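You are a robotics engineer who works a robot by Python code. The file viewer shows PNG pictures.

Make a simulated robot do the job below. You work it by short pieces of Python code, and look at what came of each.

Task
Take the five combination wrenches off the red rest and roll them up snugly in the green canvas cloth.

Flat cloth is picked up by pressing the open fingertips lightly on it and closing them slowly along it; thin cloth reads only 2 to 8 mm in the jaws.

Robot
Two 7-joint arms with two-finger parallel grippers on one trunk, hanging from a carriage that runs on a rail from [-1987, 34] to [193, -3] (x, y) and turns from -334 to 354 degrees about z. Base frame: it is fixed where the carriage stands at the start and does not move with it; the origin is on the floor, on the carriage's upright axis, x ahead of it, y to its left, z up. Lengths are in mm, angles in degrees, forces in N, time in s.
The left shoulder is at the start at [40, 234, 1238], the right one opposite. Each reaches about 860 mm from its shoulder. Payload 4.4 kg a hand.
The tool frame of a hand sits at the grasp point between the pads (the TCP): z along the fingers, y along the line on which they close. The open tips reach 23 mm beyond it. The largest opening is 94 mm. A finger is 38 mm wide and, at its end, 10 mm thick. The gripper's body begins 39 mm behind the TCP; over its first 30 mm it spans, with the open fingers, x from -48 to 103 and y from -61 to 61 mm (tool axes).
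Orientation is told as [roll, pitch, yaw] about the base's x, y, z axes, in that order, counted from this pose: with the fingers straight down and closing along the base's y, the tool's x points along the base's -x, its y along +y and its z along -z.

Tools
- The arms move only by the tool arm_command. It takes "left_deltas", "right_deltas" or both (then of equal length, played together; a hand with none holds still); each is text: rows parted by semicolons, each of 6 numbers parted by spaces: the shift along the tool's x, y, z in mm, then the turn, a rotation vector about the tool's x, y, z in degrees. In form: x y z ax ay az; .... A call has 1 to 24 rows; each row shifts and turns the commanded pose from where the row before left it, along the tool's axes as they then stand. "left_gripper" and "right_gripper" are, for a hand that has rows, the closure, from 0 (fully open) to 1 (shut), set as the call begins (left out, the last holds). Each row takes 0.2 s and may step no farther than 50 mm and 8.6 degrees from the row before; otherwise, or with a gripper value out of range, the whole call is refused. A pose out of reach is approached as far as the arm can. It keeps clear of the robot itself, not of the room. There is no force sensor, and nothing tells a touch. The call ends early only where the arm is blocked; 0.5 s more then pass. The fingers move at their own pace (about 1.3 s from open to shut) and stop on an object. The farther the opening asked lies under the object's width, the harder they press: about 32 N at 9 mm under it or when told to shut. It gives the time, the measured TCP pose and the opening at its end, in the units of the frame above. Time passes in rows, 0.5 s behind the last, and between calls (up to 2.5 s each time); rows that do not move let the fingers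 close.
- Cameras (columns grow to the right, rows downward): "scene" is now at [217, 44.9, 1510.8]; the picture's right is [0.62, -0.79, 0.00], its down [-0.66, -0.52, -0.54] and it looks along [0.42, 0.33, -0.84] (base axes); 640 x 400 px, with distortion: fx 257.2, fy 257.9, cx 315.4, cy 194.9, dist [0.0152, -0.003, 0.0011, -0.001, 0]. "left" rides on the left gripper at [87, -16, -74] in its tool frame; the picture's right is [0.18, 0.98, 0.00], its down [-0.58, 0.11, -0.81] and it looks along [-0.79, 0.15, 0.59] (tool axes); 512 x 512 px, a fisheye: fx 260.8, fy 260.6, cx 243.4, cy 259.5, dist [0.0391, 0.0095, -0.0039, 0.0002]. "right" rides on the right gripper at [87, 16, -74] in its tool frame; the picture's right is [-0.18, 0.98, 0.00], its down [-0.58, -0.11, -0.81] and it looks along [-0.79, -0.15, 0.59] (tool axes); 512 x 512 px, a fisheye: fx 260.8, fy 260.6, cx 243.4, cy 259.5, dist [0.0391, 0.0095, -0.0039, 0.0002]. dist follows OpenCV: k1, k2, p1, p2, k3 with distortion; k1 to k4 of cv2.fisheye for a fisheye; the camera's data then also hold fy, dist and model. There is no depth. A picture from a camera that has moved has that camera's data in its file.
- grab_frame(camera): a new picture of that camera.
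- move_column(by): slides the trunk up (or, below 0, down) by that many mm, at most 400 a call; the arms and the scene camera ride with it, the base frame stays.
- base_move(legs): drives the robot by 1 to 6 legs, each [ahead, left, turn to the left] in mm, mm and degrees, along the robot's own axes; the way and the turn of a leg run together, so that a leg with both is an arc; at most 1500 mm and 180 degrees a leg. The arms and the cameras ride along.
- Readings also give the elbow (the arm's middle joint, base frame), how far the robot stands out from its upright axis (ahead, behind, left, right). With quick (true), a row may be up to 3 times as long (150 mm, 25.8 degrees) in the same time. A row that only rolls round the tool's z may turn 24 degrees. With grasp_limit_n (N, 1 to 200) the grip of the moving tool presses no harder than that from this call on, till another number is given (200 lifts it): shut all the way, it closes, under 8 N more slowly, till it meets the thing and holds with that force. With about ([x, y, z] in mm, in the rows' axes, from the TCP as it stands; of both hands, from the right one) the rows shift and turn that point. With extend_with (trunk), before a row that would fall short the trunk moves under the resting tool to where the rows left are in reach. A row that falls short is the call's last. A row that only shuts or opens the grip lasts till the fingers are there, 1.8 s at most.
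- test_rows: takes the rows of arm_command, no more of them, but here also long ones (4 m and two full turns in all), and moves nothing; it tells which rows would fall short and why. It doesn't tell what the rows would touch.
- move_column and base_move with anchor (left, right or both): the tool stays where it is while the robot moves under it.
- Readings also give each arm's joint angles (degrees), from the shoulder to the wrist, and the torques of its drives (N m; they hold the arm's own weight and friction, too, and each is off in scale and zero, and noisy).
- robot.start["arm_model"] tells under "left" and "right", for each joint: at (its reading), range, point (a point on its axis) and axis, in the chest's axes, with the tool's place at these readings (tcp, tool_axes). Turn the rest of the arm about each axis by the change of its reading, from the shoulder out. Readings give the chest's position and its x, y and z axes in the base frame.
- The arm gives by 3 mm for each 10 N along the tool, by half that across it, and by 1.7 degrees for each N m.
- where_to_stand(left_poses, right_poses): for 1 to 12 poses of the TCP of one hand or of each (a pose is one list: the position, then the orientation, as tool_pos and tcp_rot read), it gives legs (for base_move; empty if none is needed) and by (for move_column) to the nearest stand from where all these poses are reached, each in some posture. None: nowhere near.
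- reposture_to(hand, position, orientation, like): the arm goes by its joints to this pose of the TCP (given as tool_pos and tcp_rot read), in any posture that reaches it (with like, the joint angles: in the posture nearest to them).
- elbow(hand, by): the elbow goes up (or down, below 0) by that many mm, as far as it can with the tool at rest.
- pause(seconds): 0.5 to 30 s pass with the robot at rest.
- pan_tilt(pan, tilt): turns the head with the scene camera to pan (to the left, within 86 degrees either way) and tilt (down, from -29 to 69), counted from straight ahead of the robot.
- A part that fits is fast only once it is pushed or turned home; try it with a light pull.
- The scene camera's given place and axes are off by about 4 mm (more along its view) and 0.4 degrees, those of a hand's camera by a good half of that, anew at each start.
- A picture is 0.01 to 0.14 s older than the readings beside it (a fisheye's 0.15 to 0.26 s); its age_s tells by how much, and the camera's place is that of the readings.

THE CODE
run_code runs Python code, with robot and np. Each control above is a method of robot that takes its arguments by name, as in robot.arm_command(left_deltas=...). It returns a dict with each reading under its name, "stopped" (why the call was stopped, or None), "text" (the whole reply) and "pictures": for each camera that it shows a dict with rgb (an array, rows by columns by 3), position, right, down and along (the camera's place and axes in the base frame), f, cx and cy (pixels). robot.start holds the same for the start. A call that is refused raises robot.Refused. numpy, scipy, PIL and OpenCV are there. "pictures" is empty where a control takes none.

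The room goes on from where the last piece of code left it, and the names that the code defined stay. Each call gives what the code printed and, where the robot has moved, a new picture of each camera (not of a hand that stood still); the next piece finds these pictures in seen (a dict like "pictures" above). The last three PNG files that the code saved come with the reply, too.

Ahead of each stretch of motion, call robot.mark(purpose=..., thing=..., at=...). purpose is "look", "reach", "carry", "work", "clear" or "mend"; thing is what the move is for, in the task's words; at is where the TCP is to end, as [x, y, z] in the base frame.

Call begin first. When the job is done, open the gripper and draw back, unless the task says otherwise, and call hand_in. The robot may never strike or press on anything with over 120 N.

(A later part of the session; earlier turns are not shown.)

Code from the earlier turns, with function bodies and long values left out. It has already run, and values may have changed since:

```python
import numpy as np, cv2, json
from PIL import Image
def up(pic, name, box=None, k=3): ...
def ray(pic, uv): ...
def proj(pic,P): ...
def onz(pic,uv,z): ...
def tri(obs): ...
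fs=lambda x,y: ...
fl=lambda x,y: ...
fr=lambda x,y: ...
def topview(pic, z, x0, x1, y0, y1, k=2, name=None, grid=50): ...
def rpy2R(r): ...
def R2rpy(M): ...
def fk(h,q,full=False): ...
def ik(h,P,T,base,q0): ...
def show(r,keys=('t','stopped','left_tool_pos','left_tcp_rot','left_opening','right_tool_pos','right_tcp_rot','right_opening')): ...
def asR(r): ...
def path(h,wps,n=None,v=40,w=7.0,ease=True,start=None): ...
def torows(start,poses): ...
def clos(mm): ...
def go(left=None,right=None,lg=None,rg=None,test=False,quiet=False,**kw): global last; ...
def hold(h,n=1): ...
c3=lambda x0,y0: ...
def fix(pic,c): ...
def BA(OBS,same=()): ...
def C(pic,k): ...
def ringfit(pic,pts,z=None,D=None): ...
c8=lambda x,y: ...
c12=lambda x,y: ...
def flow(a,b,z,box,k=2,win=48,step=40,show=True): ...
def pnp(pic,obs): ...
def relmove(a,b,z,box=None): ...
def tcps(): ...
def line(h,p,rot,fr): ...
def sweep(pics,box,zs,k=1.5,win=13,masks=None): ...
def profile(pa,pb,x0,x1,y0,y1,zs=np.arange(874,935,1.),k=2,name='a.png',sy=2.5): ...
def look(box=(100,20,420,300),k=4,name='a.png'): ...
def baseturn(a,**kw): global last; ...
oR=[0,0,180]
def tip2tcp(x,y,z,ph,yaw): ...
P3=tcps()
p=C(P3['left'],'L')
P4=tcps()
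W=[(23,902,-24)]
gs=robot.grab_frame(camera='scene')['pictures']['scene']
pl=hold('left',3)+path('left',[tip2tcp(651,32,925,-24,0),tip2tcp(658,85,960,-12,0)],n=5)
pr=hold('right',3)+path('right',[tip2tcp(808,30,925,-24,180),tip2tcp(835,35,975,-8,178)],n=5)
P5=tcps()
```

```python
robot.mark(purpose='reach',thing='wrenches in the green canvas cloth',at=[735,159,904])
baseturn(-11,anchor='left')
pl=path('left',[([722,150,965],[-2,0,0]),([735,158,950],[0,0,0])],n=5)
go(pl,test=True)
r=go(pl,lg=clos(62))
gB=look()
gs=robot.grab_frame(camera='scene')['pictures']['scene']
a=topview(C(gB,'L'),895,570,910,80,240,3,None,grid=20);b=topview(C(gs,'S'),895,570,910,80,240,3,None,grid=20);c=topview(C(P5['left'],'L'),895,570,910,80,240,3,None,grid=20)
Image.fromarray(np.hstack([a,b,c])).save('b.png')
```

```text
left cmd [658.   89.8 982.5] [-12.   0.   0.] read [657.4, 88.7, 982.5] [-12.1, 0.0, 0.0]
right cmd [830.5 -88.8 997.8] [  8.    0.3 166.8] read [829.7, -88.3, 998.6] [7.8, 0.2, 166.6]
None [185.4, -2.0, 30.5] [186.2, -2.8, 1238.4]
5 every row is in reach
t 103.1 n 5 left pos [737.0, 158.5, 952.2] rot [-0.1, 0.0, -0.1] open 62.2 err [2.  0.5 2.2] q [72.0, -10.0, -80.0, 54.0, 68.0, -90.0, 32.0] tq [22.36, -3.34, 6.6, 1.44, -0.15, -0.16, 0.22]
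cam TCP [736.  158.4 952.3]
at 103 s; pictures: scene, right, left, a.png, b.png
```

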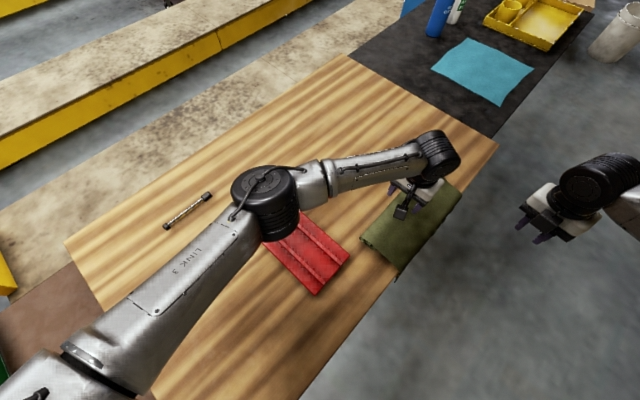

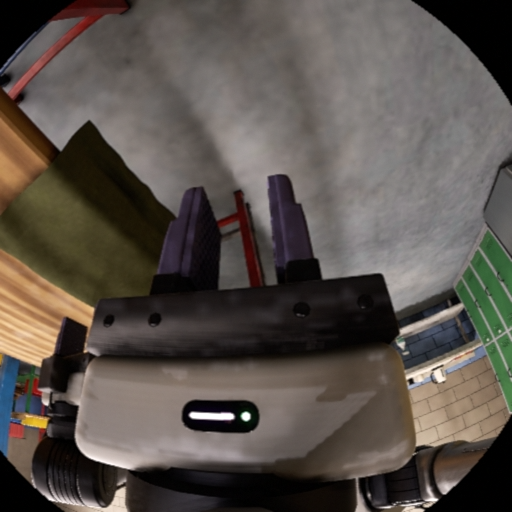

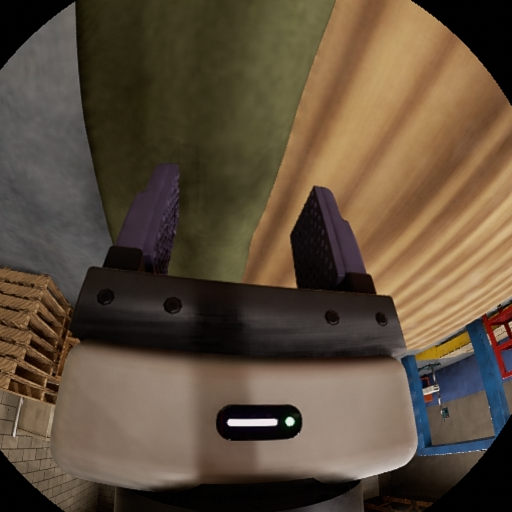

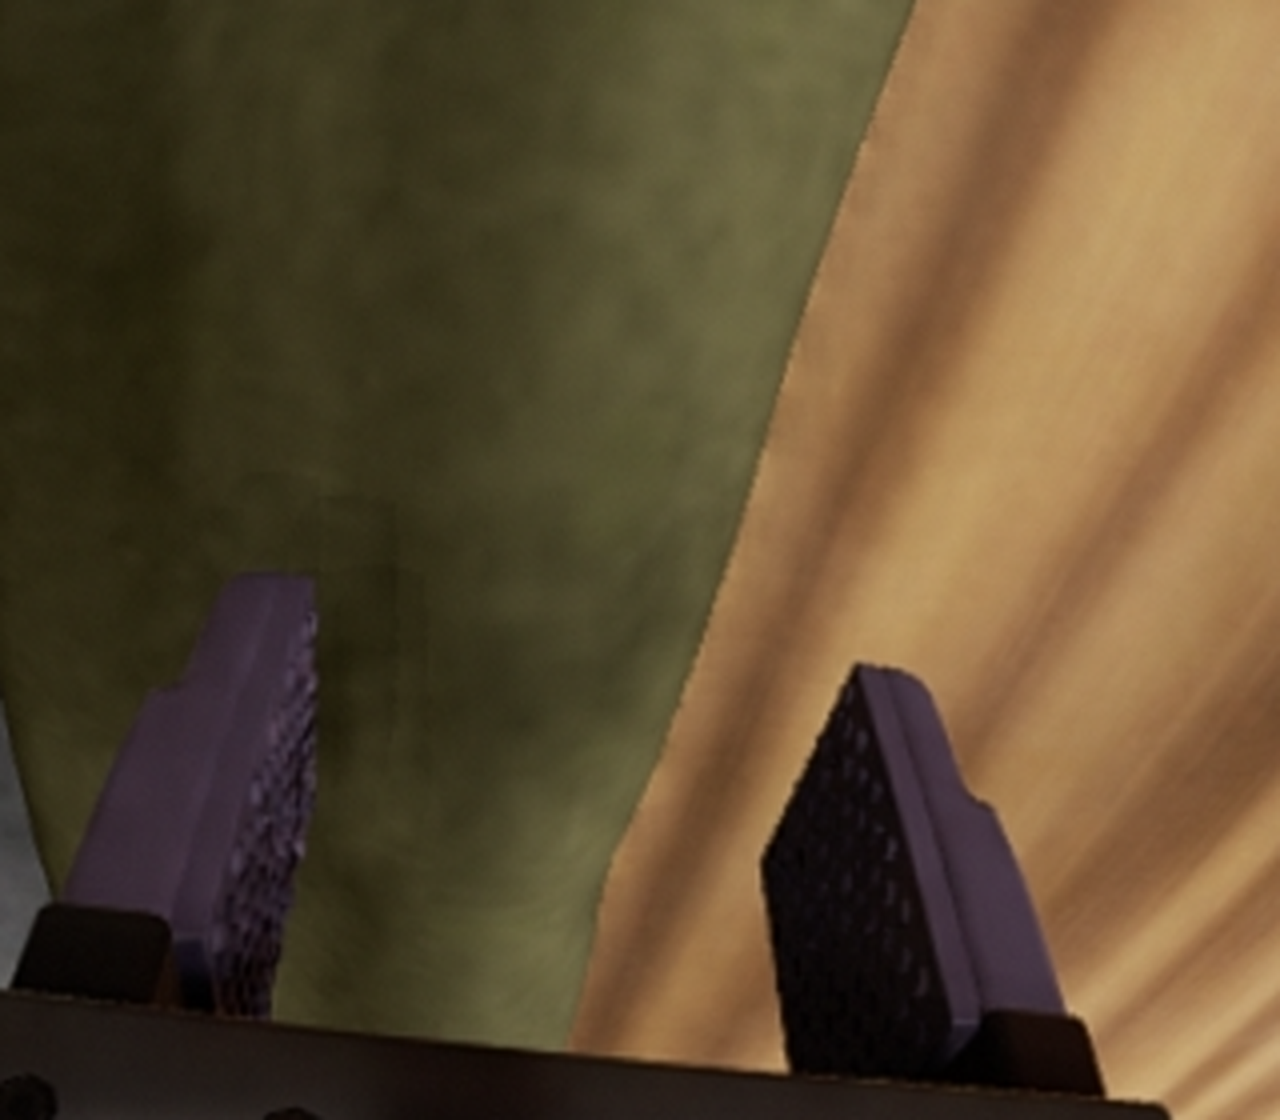

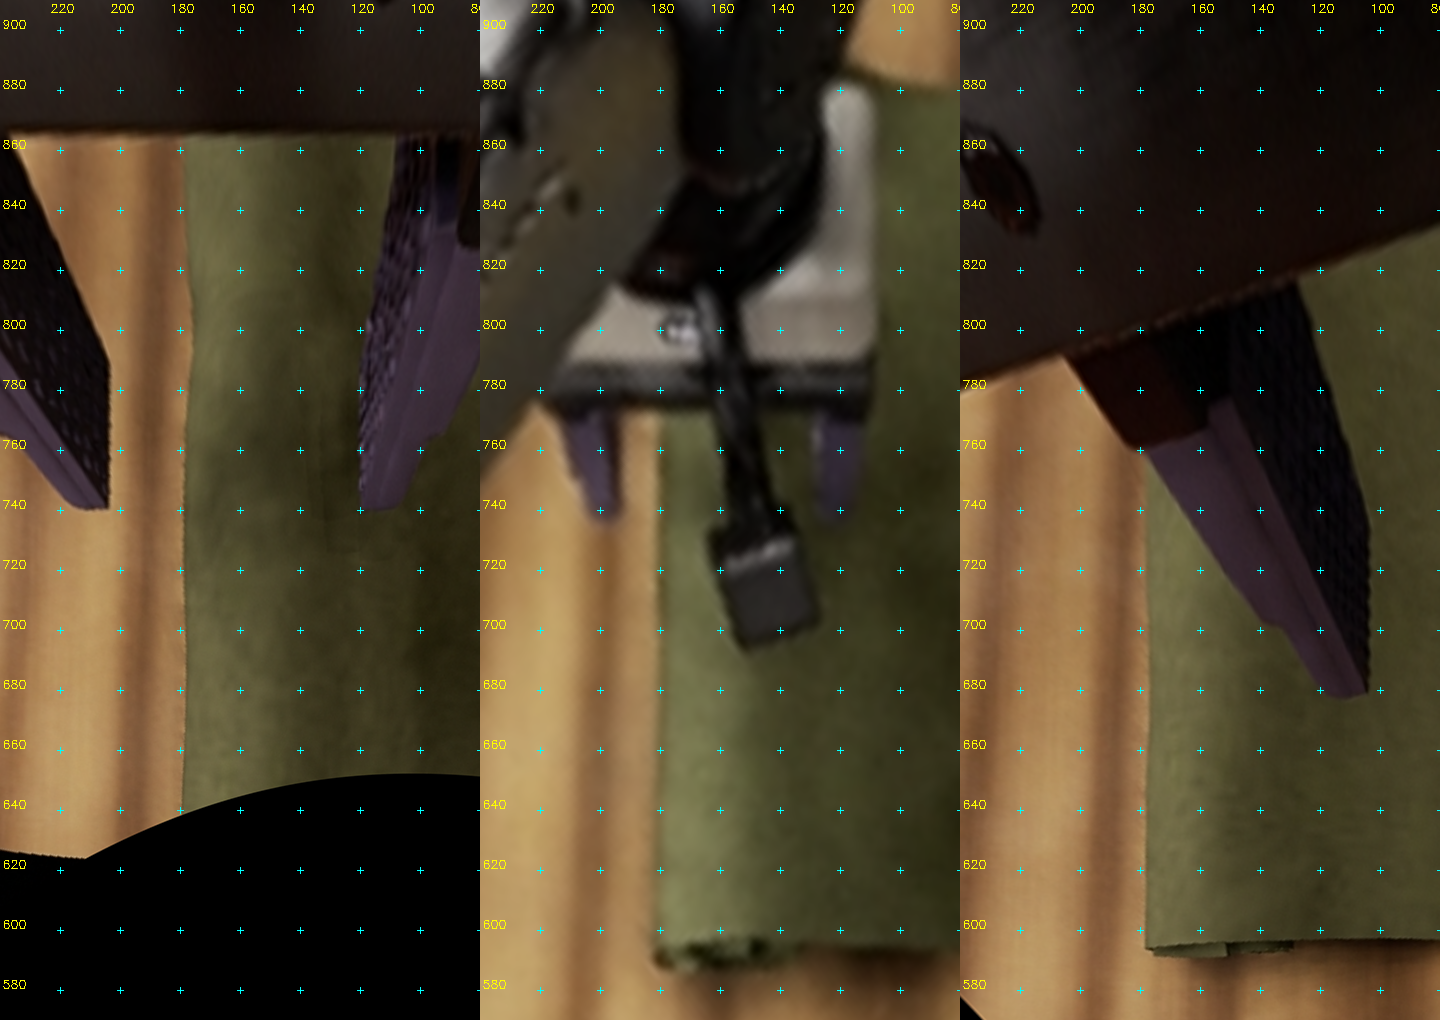

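```python
o=[0,0,0]
pl=line('left',[734,160,907.5],o,(.25,.55,.8,.94,1))
r=go(pl,lg=clos(56))
robot.mark(purpose='work',thing='wrenches in the green canvas cloth',at=[734,160,907.5])
r=go(hold('left'),lg=1.0,grasp_limit_n=20)
gC=look()
gs=robot.grab_frame(camera='scene')['pictures']['scene']
up(gs,'b.png',(340,160,480,290),7)
```

```text
t 104.5 n 5 left pos [733.4, 160.0, 908.7] rot [-0.1, 0.0, -0.1] open 56.2 err [-0.6  0.   1.2] q [68.0, -11.0, -82.0, 51.0, 65.0, -86.0, 31.0] tq [22.45, -4.91, 5.74, 1.96, -0.14, -0.3, 0.24]
t 107.0 n 1 left pos [733.5, 160.4, 908.5] rot [-0.3, 0.0, -0.1] open 15.3 err [-0.5  0.4  1. ] q [68.0, -11.0, -82.0, 51.0, 65.0, -86.0, 31.0] tq [21.58, -3.49, 5.57, 1.41, -0.18, -0.36, 0.14]
cam TCP [732.5 161.2 908.8]
at 108 s; pictures: scene, left, a.png, b.png
```

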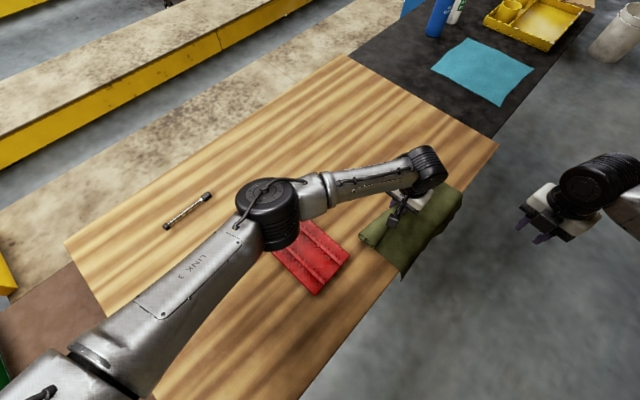

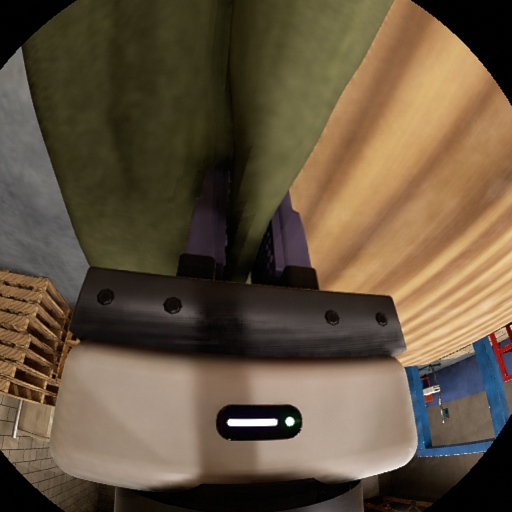

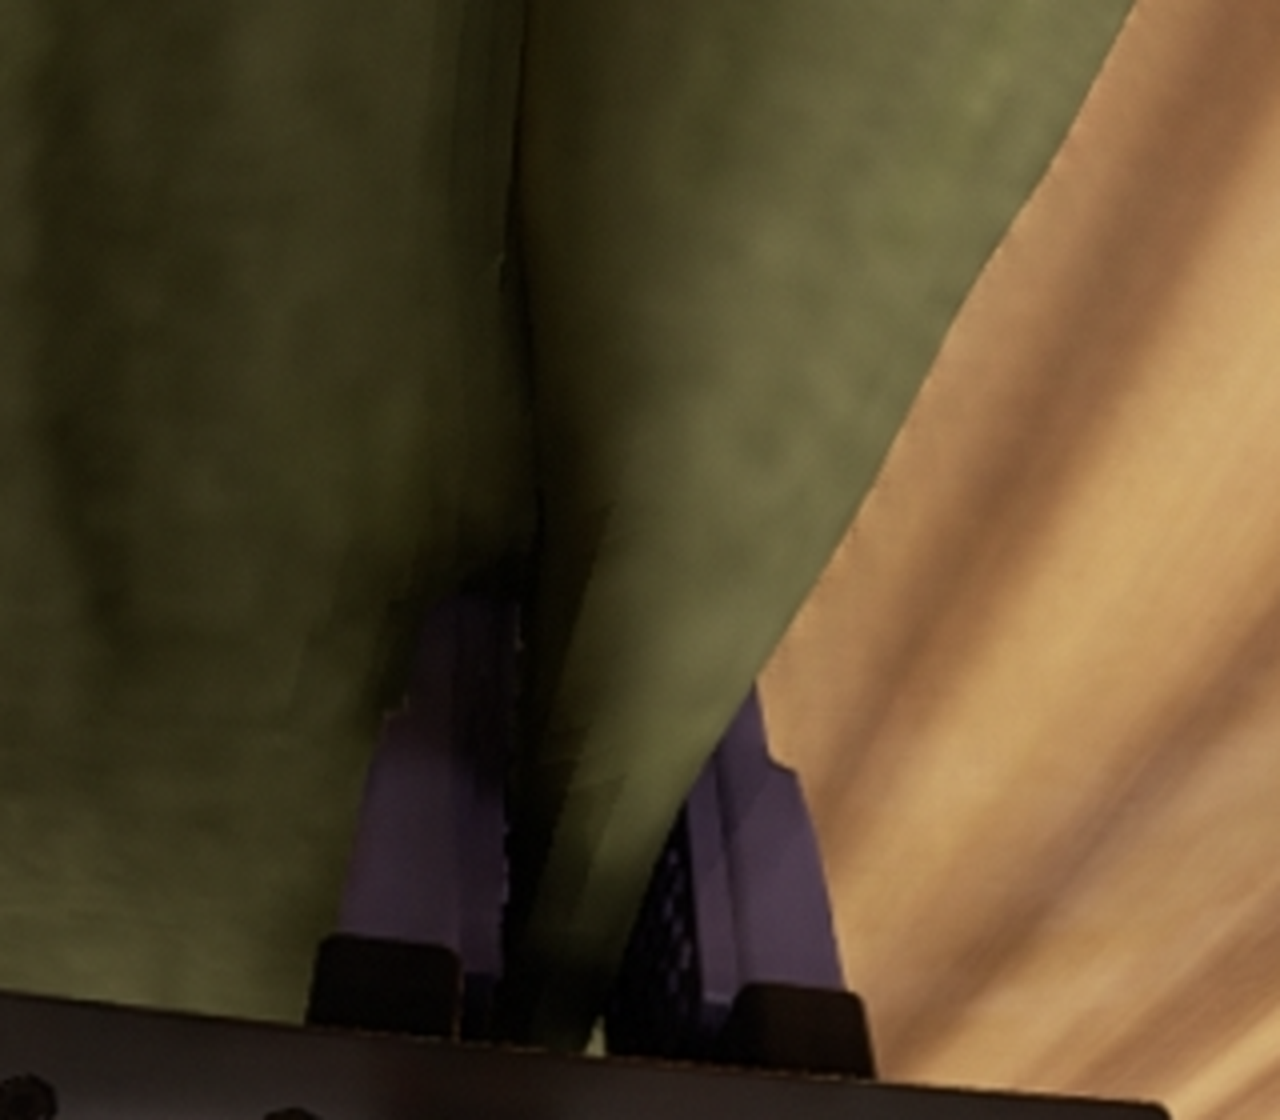

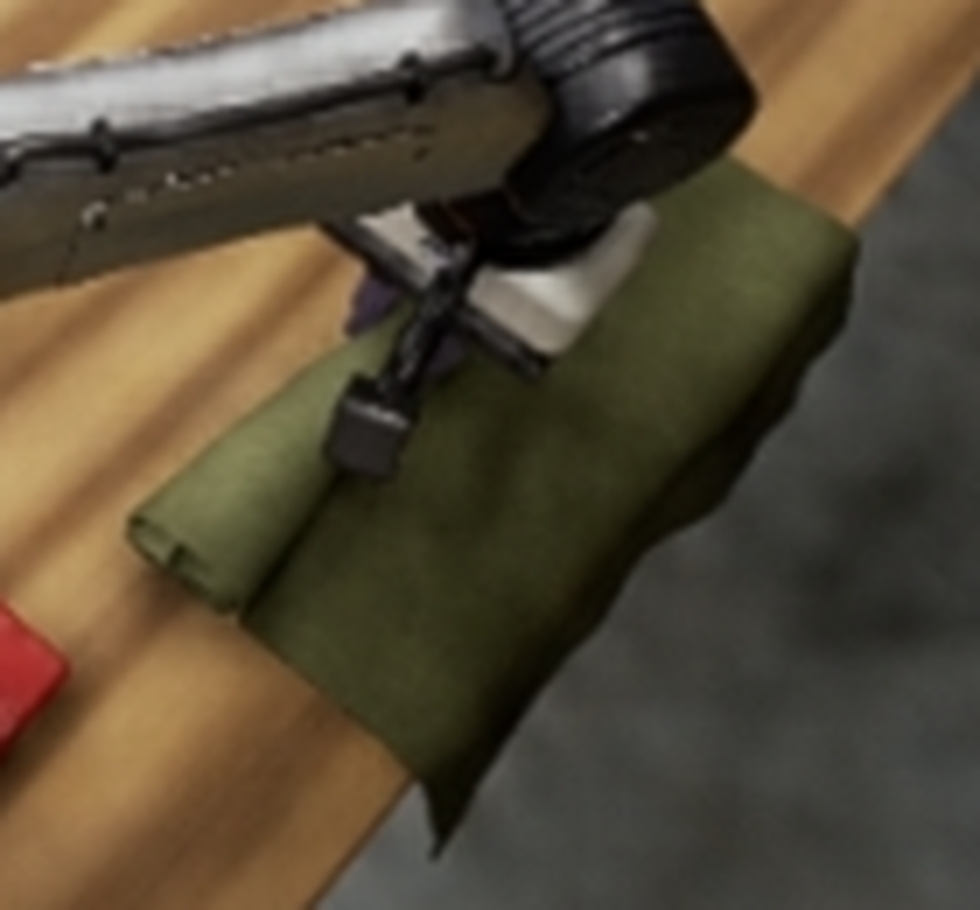

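```python
robot.mark(purpose='work',thing='wrenches in the green canvas cloth',at=[734,310,1062])
pl=path('left',[([734,166,940],o),([734,220,1015],o),([734,285,1056],o),([734,310,1062],o)],n=11)
go(pl,test=True)
r=go(pl,lg=1.0,grasp_limit_n=28)
gD=look()
gs=robot.grab_frame(camera='scene')['pictures']['scene']
up(gs,'b.png',(250,60,450,260),5)
up(robot.grab_frame(camera='right')['pictures']['right'],'c.png',(0,200,200,450),4)
```

```text
11 every row is in reach
t 111.2 n 11 left pos [734.3, 309.5, 1060.9] rot [0.1, -0.1, -0.3] open 14.5 err [ 0.3 -0.5 -1.1] q [81.0, 4.0, -75.0, 59.0, 74.0, -98.0, 22.0] tq [26.42, -1.93, 7.82, 1.55, -0.14, -0.21, 0.2]
cam TCP [ 734.2  308.2 1059.8]
at 113 s; pictures: scene, left, a.png, b.png, c.png
```

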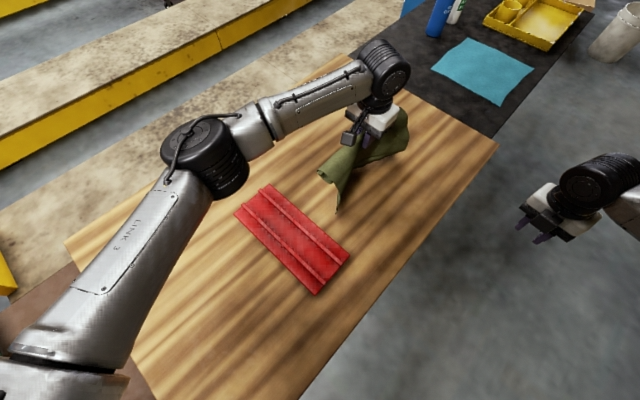

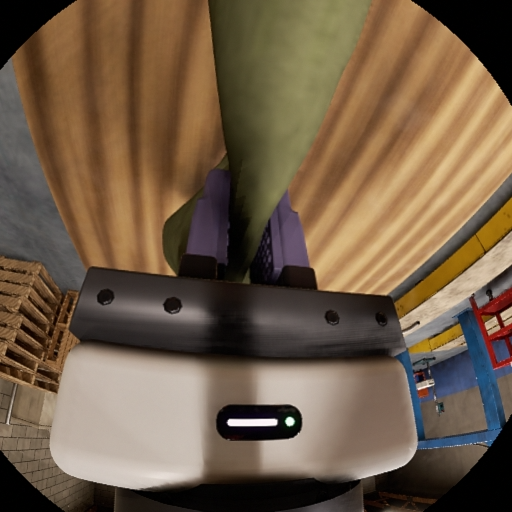

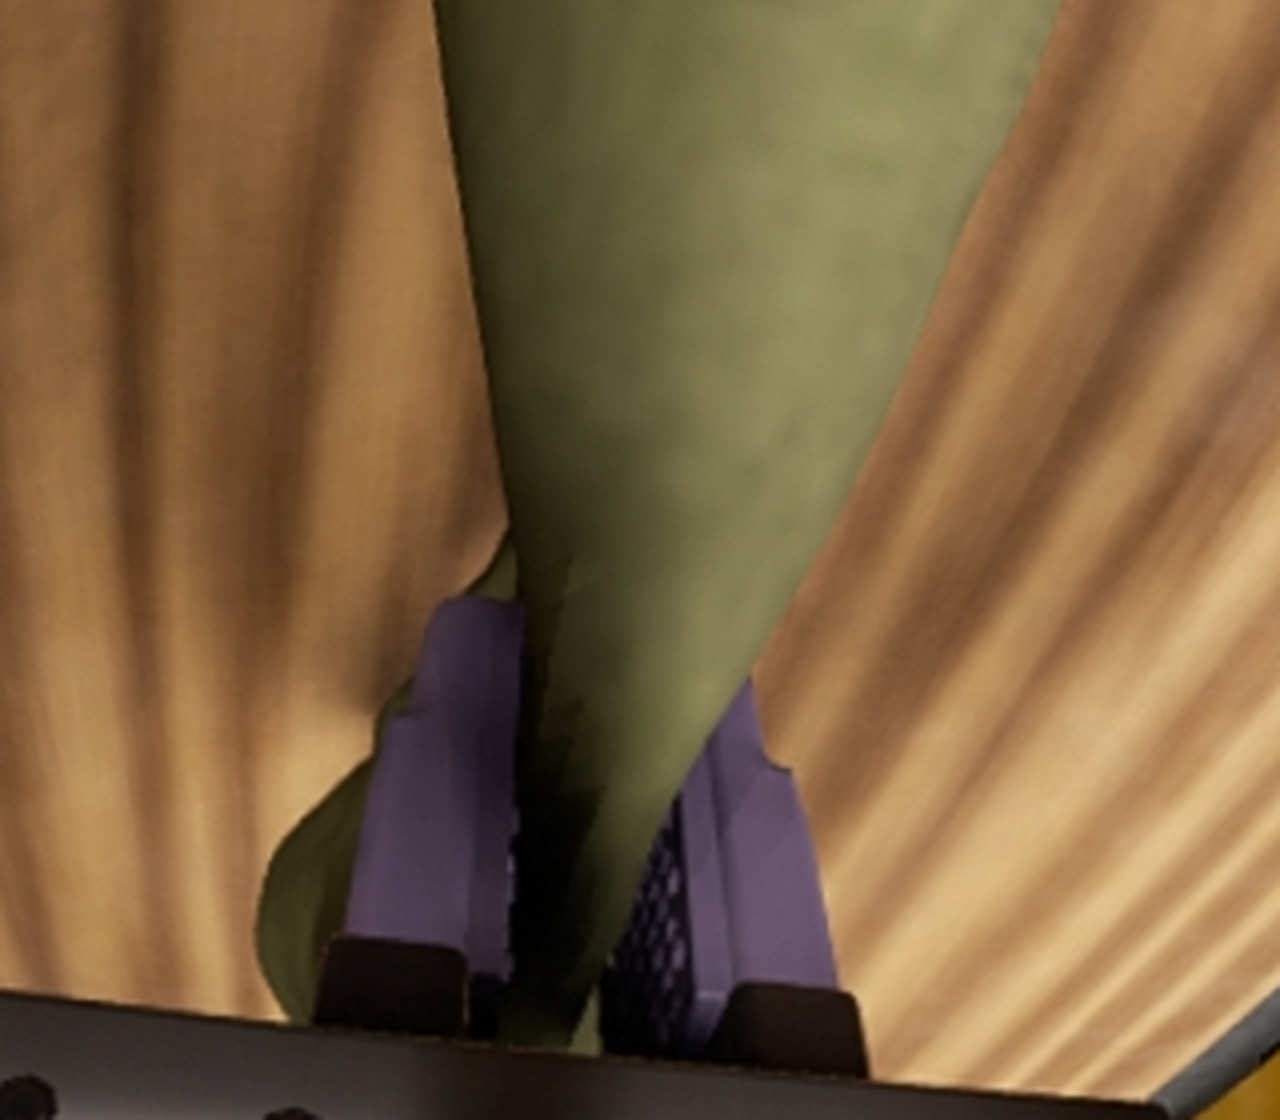

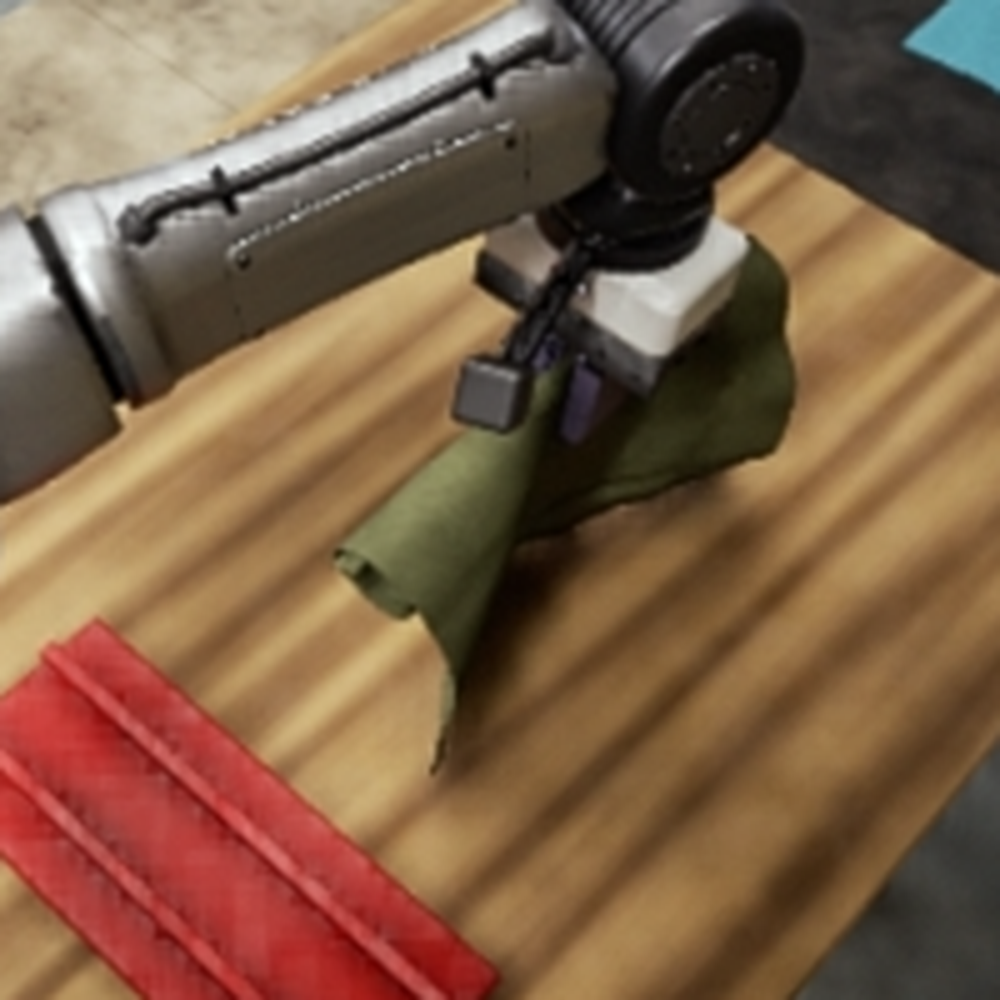

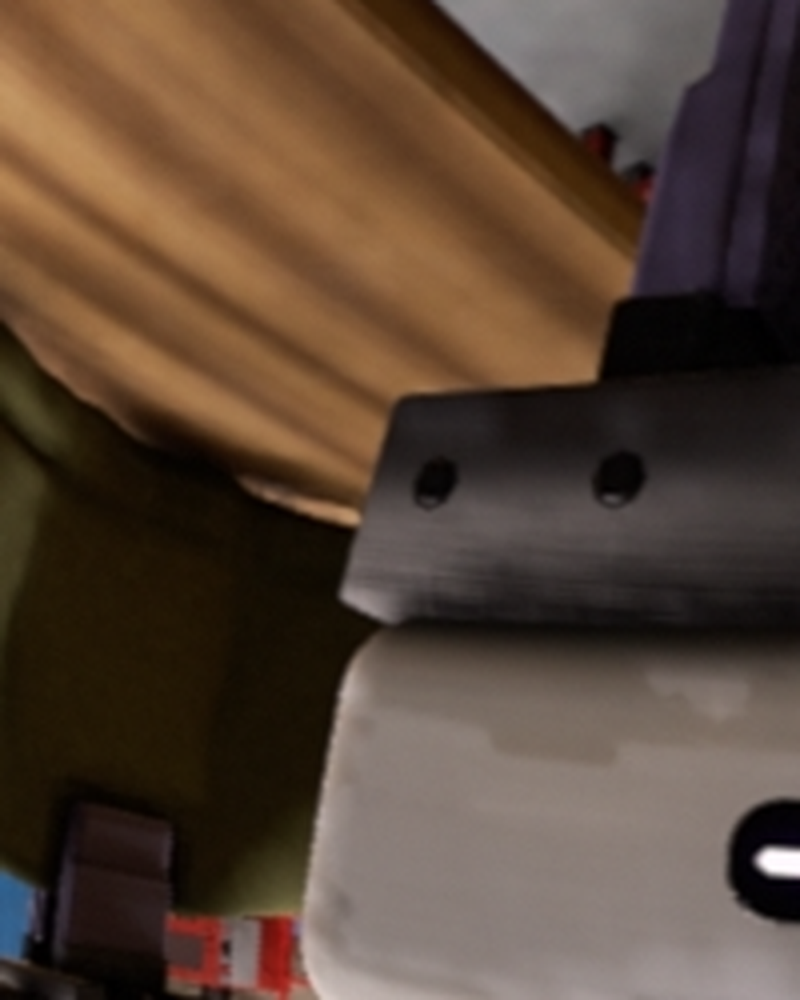

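```python
p=C(gs,'S'); c5=lambda x,y:(250+(x+.5)/5-.5,60+(y+.5)/5-.5)
for q in ((433,775),(520,542),(650,495),(780,450)):
    print(q,[onz(p,c5(*q),z).round(0).tolist() for z in (881,895,910)])
print('roll near end',[onz(p,c5(370,580),z).round(0).tolist() for z in (1020,1040,1055)])
```

```text
(433, 775) [[602.0, 266.0, 881.0], [597.0, 263.0, 895.0], [592.0, 259.0, 910.0]]
(520, 542) [[749.0, 325.0, 881.0], [740.0, 321.0, 895.0], [731.0, 316.0, 910.0]]
(650, 495) [[828.0, 290.0, 881.0], [818.0, 286.0, 895.0], [807.0, 282.0, 910.0]]
(780, 450) [[909.0, 252.0, 881.0], [897.0, 249.0, 895.0], [884.0, 246.0, 910.0]]
roll near end [[603.0, 316.0, 1020.0], [593.0, 308.0, 1040.0], [586.0, 302.0, 1055.0]]
at 113 s; pictures: none, as the robot has not moved
```

```python
robot.mark(purpose='work',thing='wrenches in the green canvas cloth',at=[734,135,909])
pl=path('left',[([734,296,1040],o),([734,250,1020],o),([734,205,985],o)],n=7)
r=go(pl)
gs=robot.grab_frame(camera='scene')['pictures']['scene']
up(gs,'b.png',(280,90,480,290),5)
gD=look((60,0,460,300),3)
```

```text
t 114.9 n 7 left pos [734.7, 205.9, 984.2] rot [0.1, -0.1, -0.3] open 14.5 err [ 0.7  0.9 -0.8] q [74.0, -5.0, -79.0, 59.0, 70.0, -92.0, 31.0] tq [24.91, -3.4, 7.87, 2.01, -0.14, -0.11, 0.14]
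cam TCP [734.  205.4 984.3]
at 115 s; pictures: scene, left, b.png, a.png
```

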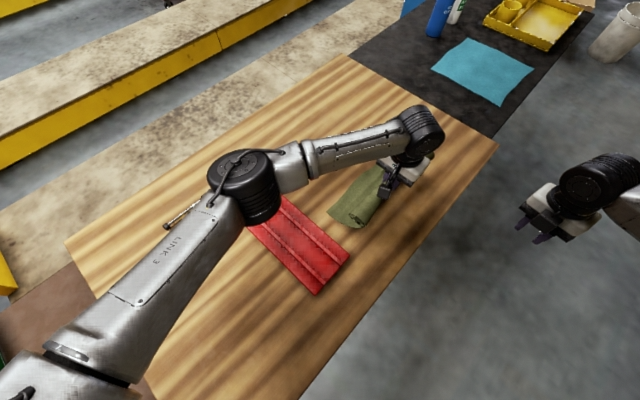

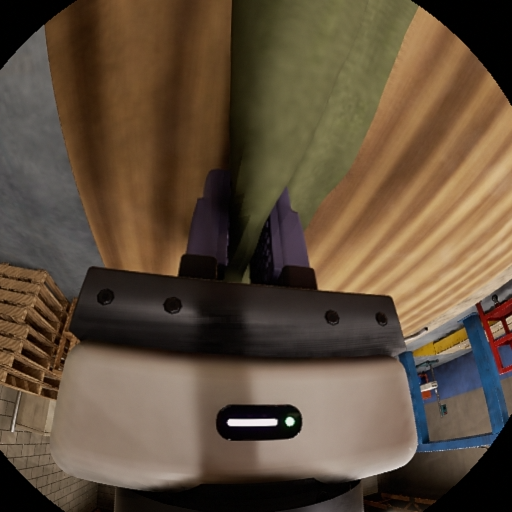

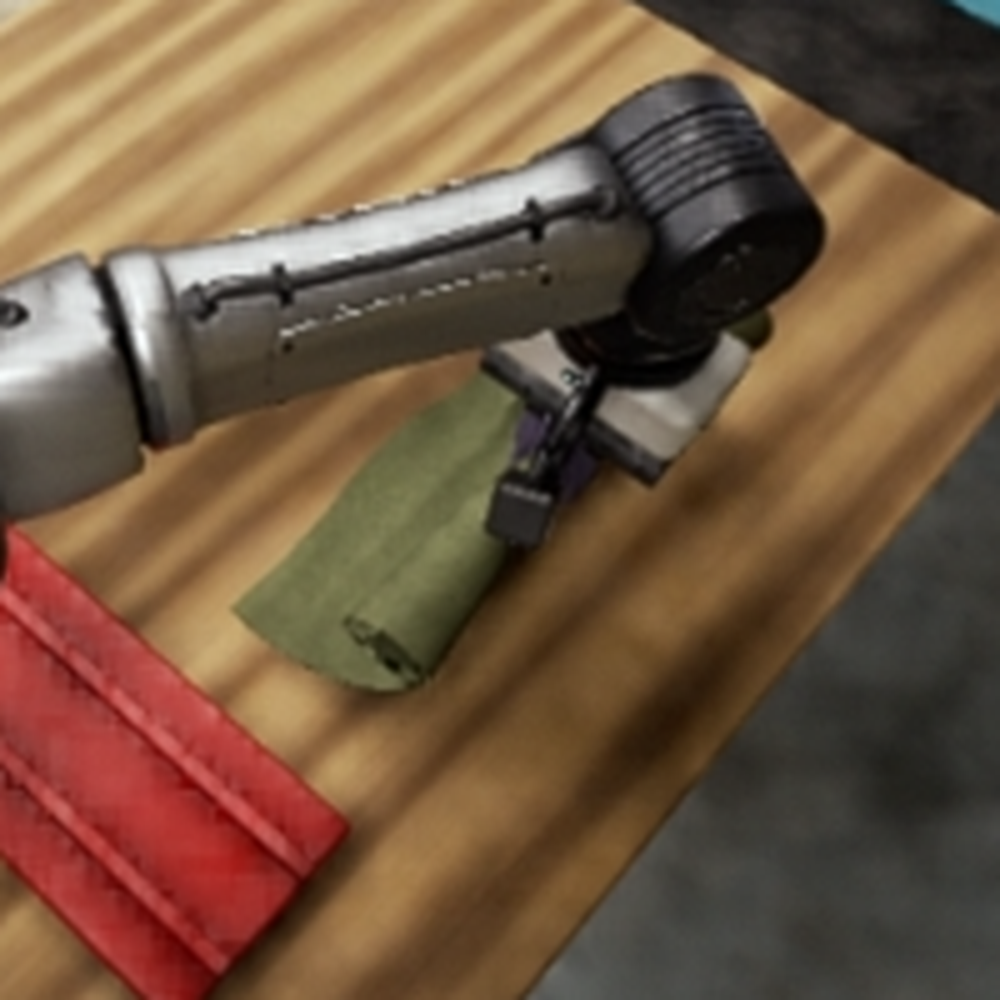

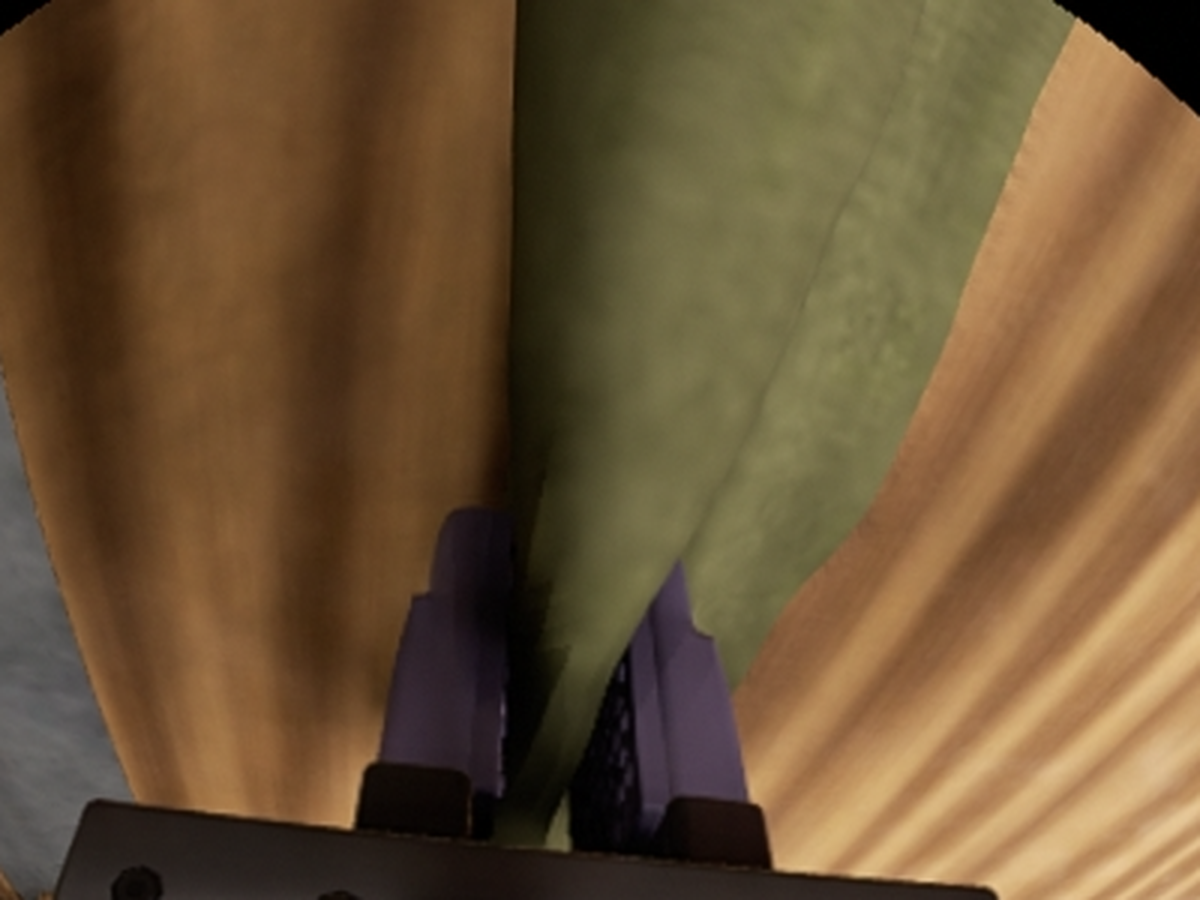

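```python
pl=path('left',[([734,178,945],o),([734,158,914],o)],n=4)+[(np.array(p,float),rpy2R(o)) for p in ([734,152,910],[734,146,909.3],[734,142,909.3])]
r=go(pl)
gs=robot.grab_frame(camera='scene')['pictures']['scene']
up(gs,'b.png',(320,130,480,290),6)
gD=look((60,0,512,300),3)
topview(C(gs,'S'),882,560,920,60,320,3,'c.png',grid=20);
```

```text
t 116.6 n 7 left pos [738.3, 142.7, 915.4] rot [0.7, -0.3, -0.2] open 14.8 err [4.3 0.7 6.1] q [68.0, -13.0, -82.0, 50.0, 65.0, -86.0, 32.0] tq [14.35, -5.9, 2.85, 1.82, 0.7, 0.47, 0.16]
cam TCP [736.  142.1 915.4]
at 118 s; pictures: scene, left, b.png, a.png, c.png
```

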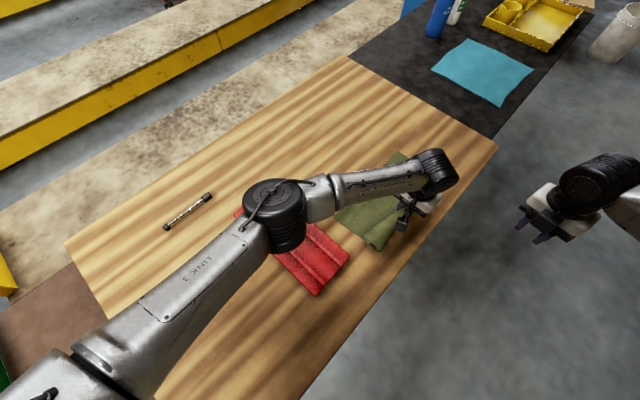

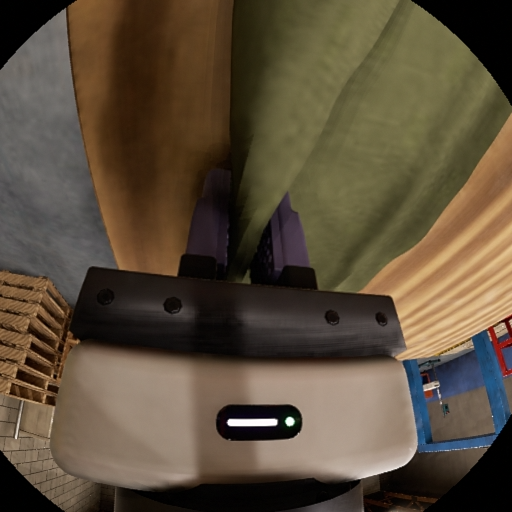

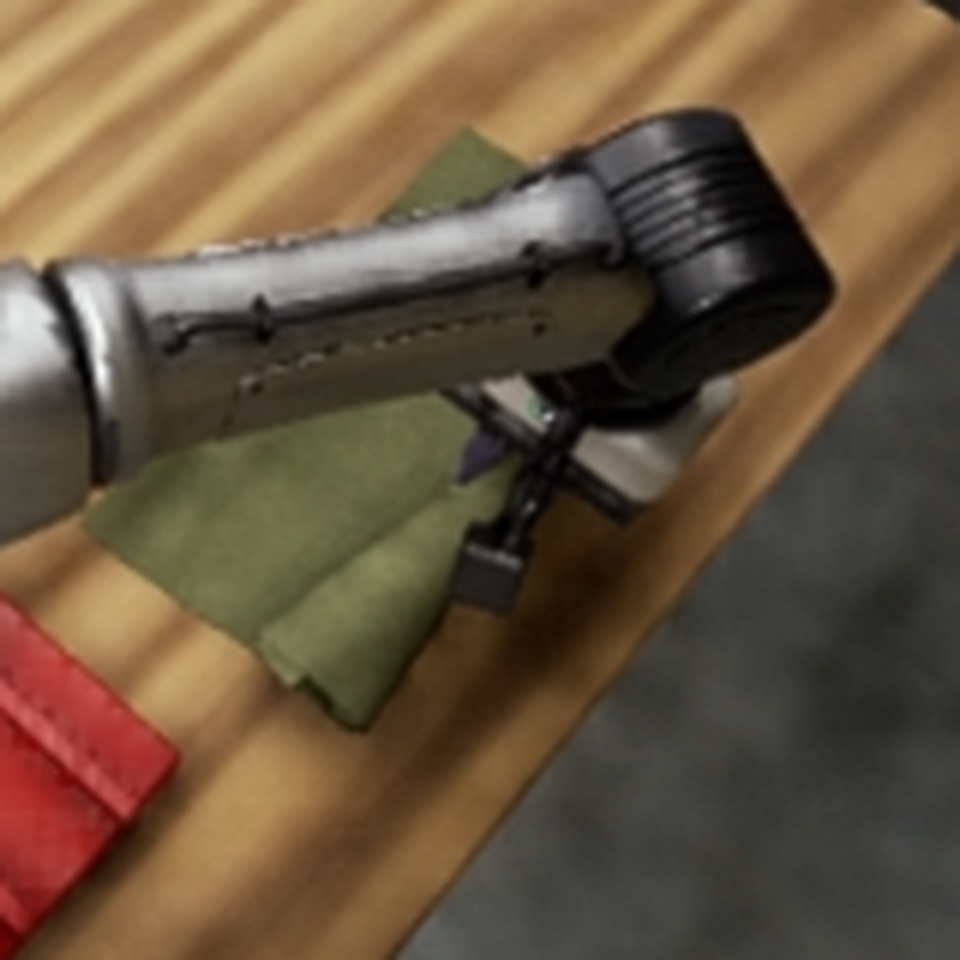

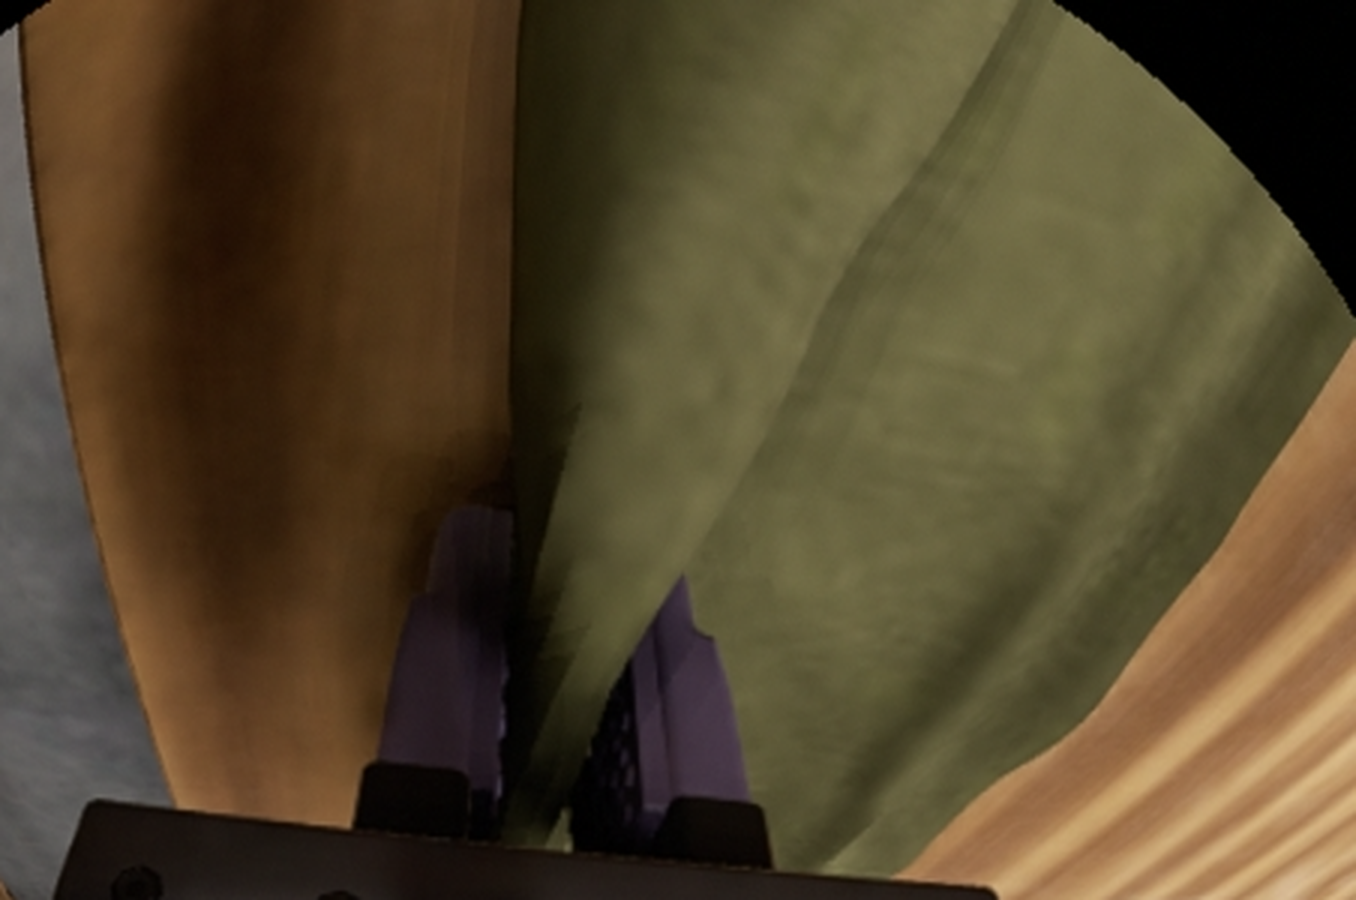

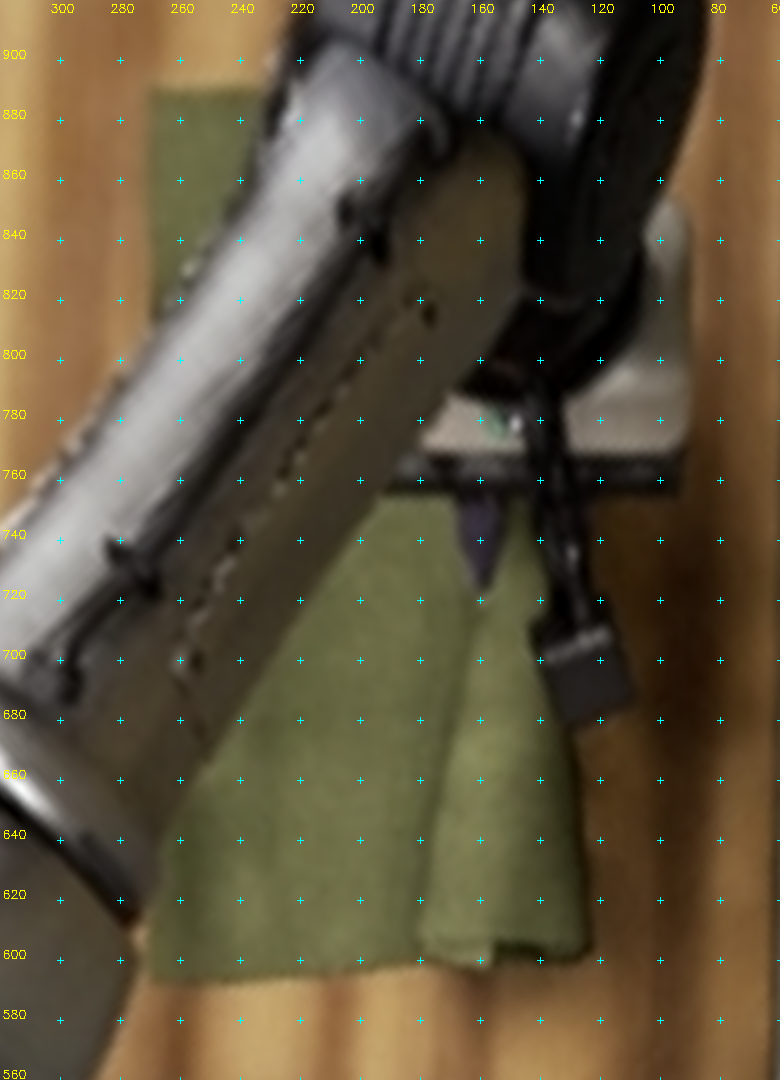

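```python
robot.mark(purpose='clear',thing='wrenches in the green canvas cloth',at=[734,143,955])
pl=[(np.array(p,float),rpy2R(o)) for p in ([734,142,913],[734,142,914],[734,142,916],[734,142,927],[733,143,947])]
r=go(pl,lg=clos(48))
gE=look((60,0,512,300),3)
robot.mark(purpose='reach',thing='free end of the green canvas cloth',at=[655,241,904])
pl=path('left',[([715,165,965],o),([662,230,955],o),([655,241,930],o)],n=9)
pr=path('right',[([830,60,1000],[3,0,174]),([814,215,965],oR),([812,243,930],oR)],n=12)
go(pl,pr,test=True)
r=go(pl,pr,lg=clos(30),rg=clos(30))
P0=tcps()
a=topview(C(P0['left'],'L'),882,570,730,100,300,3.5,None,grid=10);b=topview(C(P0['right'],'R'),882,745,905,100,300,3.5,None,grid=10)
Image.fromarray(np.hstack([a,b])).save('b.png')
up(robot.grab_frame(camera='scene')['pictures']['scene'],'c.png',(320,130,480,290),6)
```

```text
t 119.3 n 5 left pos [732.7, 142.3, 947.1] rot [0.1, -0.1, -0.2] open 47.6 err [-0.3 -0.7  0.1] q [71.0, -12.0, -82.0, 55.0, 68.0, -89.0, 34.0] tq [22.18, -4.93, 7.04, 1.6, -0.02, -0.27, 0.11]
cam TCP [732.3 141.6 946.8]
12 every row is in reach
t 122.3 n 12 left pos [654.2, 241.4, 927.9] rot [0.0, -0.1, -0.4] open 30.1 err [-0.8  0.4 -2.1] q [67.0, 10.0, -81.0, 81.0, 67.0, -91.0, 39.0] tq [22.27, -2.63, 8.16, 1.93, -0.03, -0.2, 0.16]
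t 122.3 n 12 right pos [812.2, 244.6, 931.8] rot [-0.2, 0.3, 179.7] open 29.4 err [0.2 1.6 1.8] q [75.0, 13.0, -85.0, 53.0, 77.0, -82.0, -109.0] tq [27.39, 0.99, 6.76, 1.62, -0.02, 0.12, 0.1]
left cam TCP [653.2 240.7 928.4] cmd [655. 241. 930.]
right cam TCP [810.6 244.  931.8] cmd [812. 243. 930.]
at 122 s; pictures: scene, right, left, a.png, b.png, c.png
```

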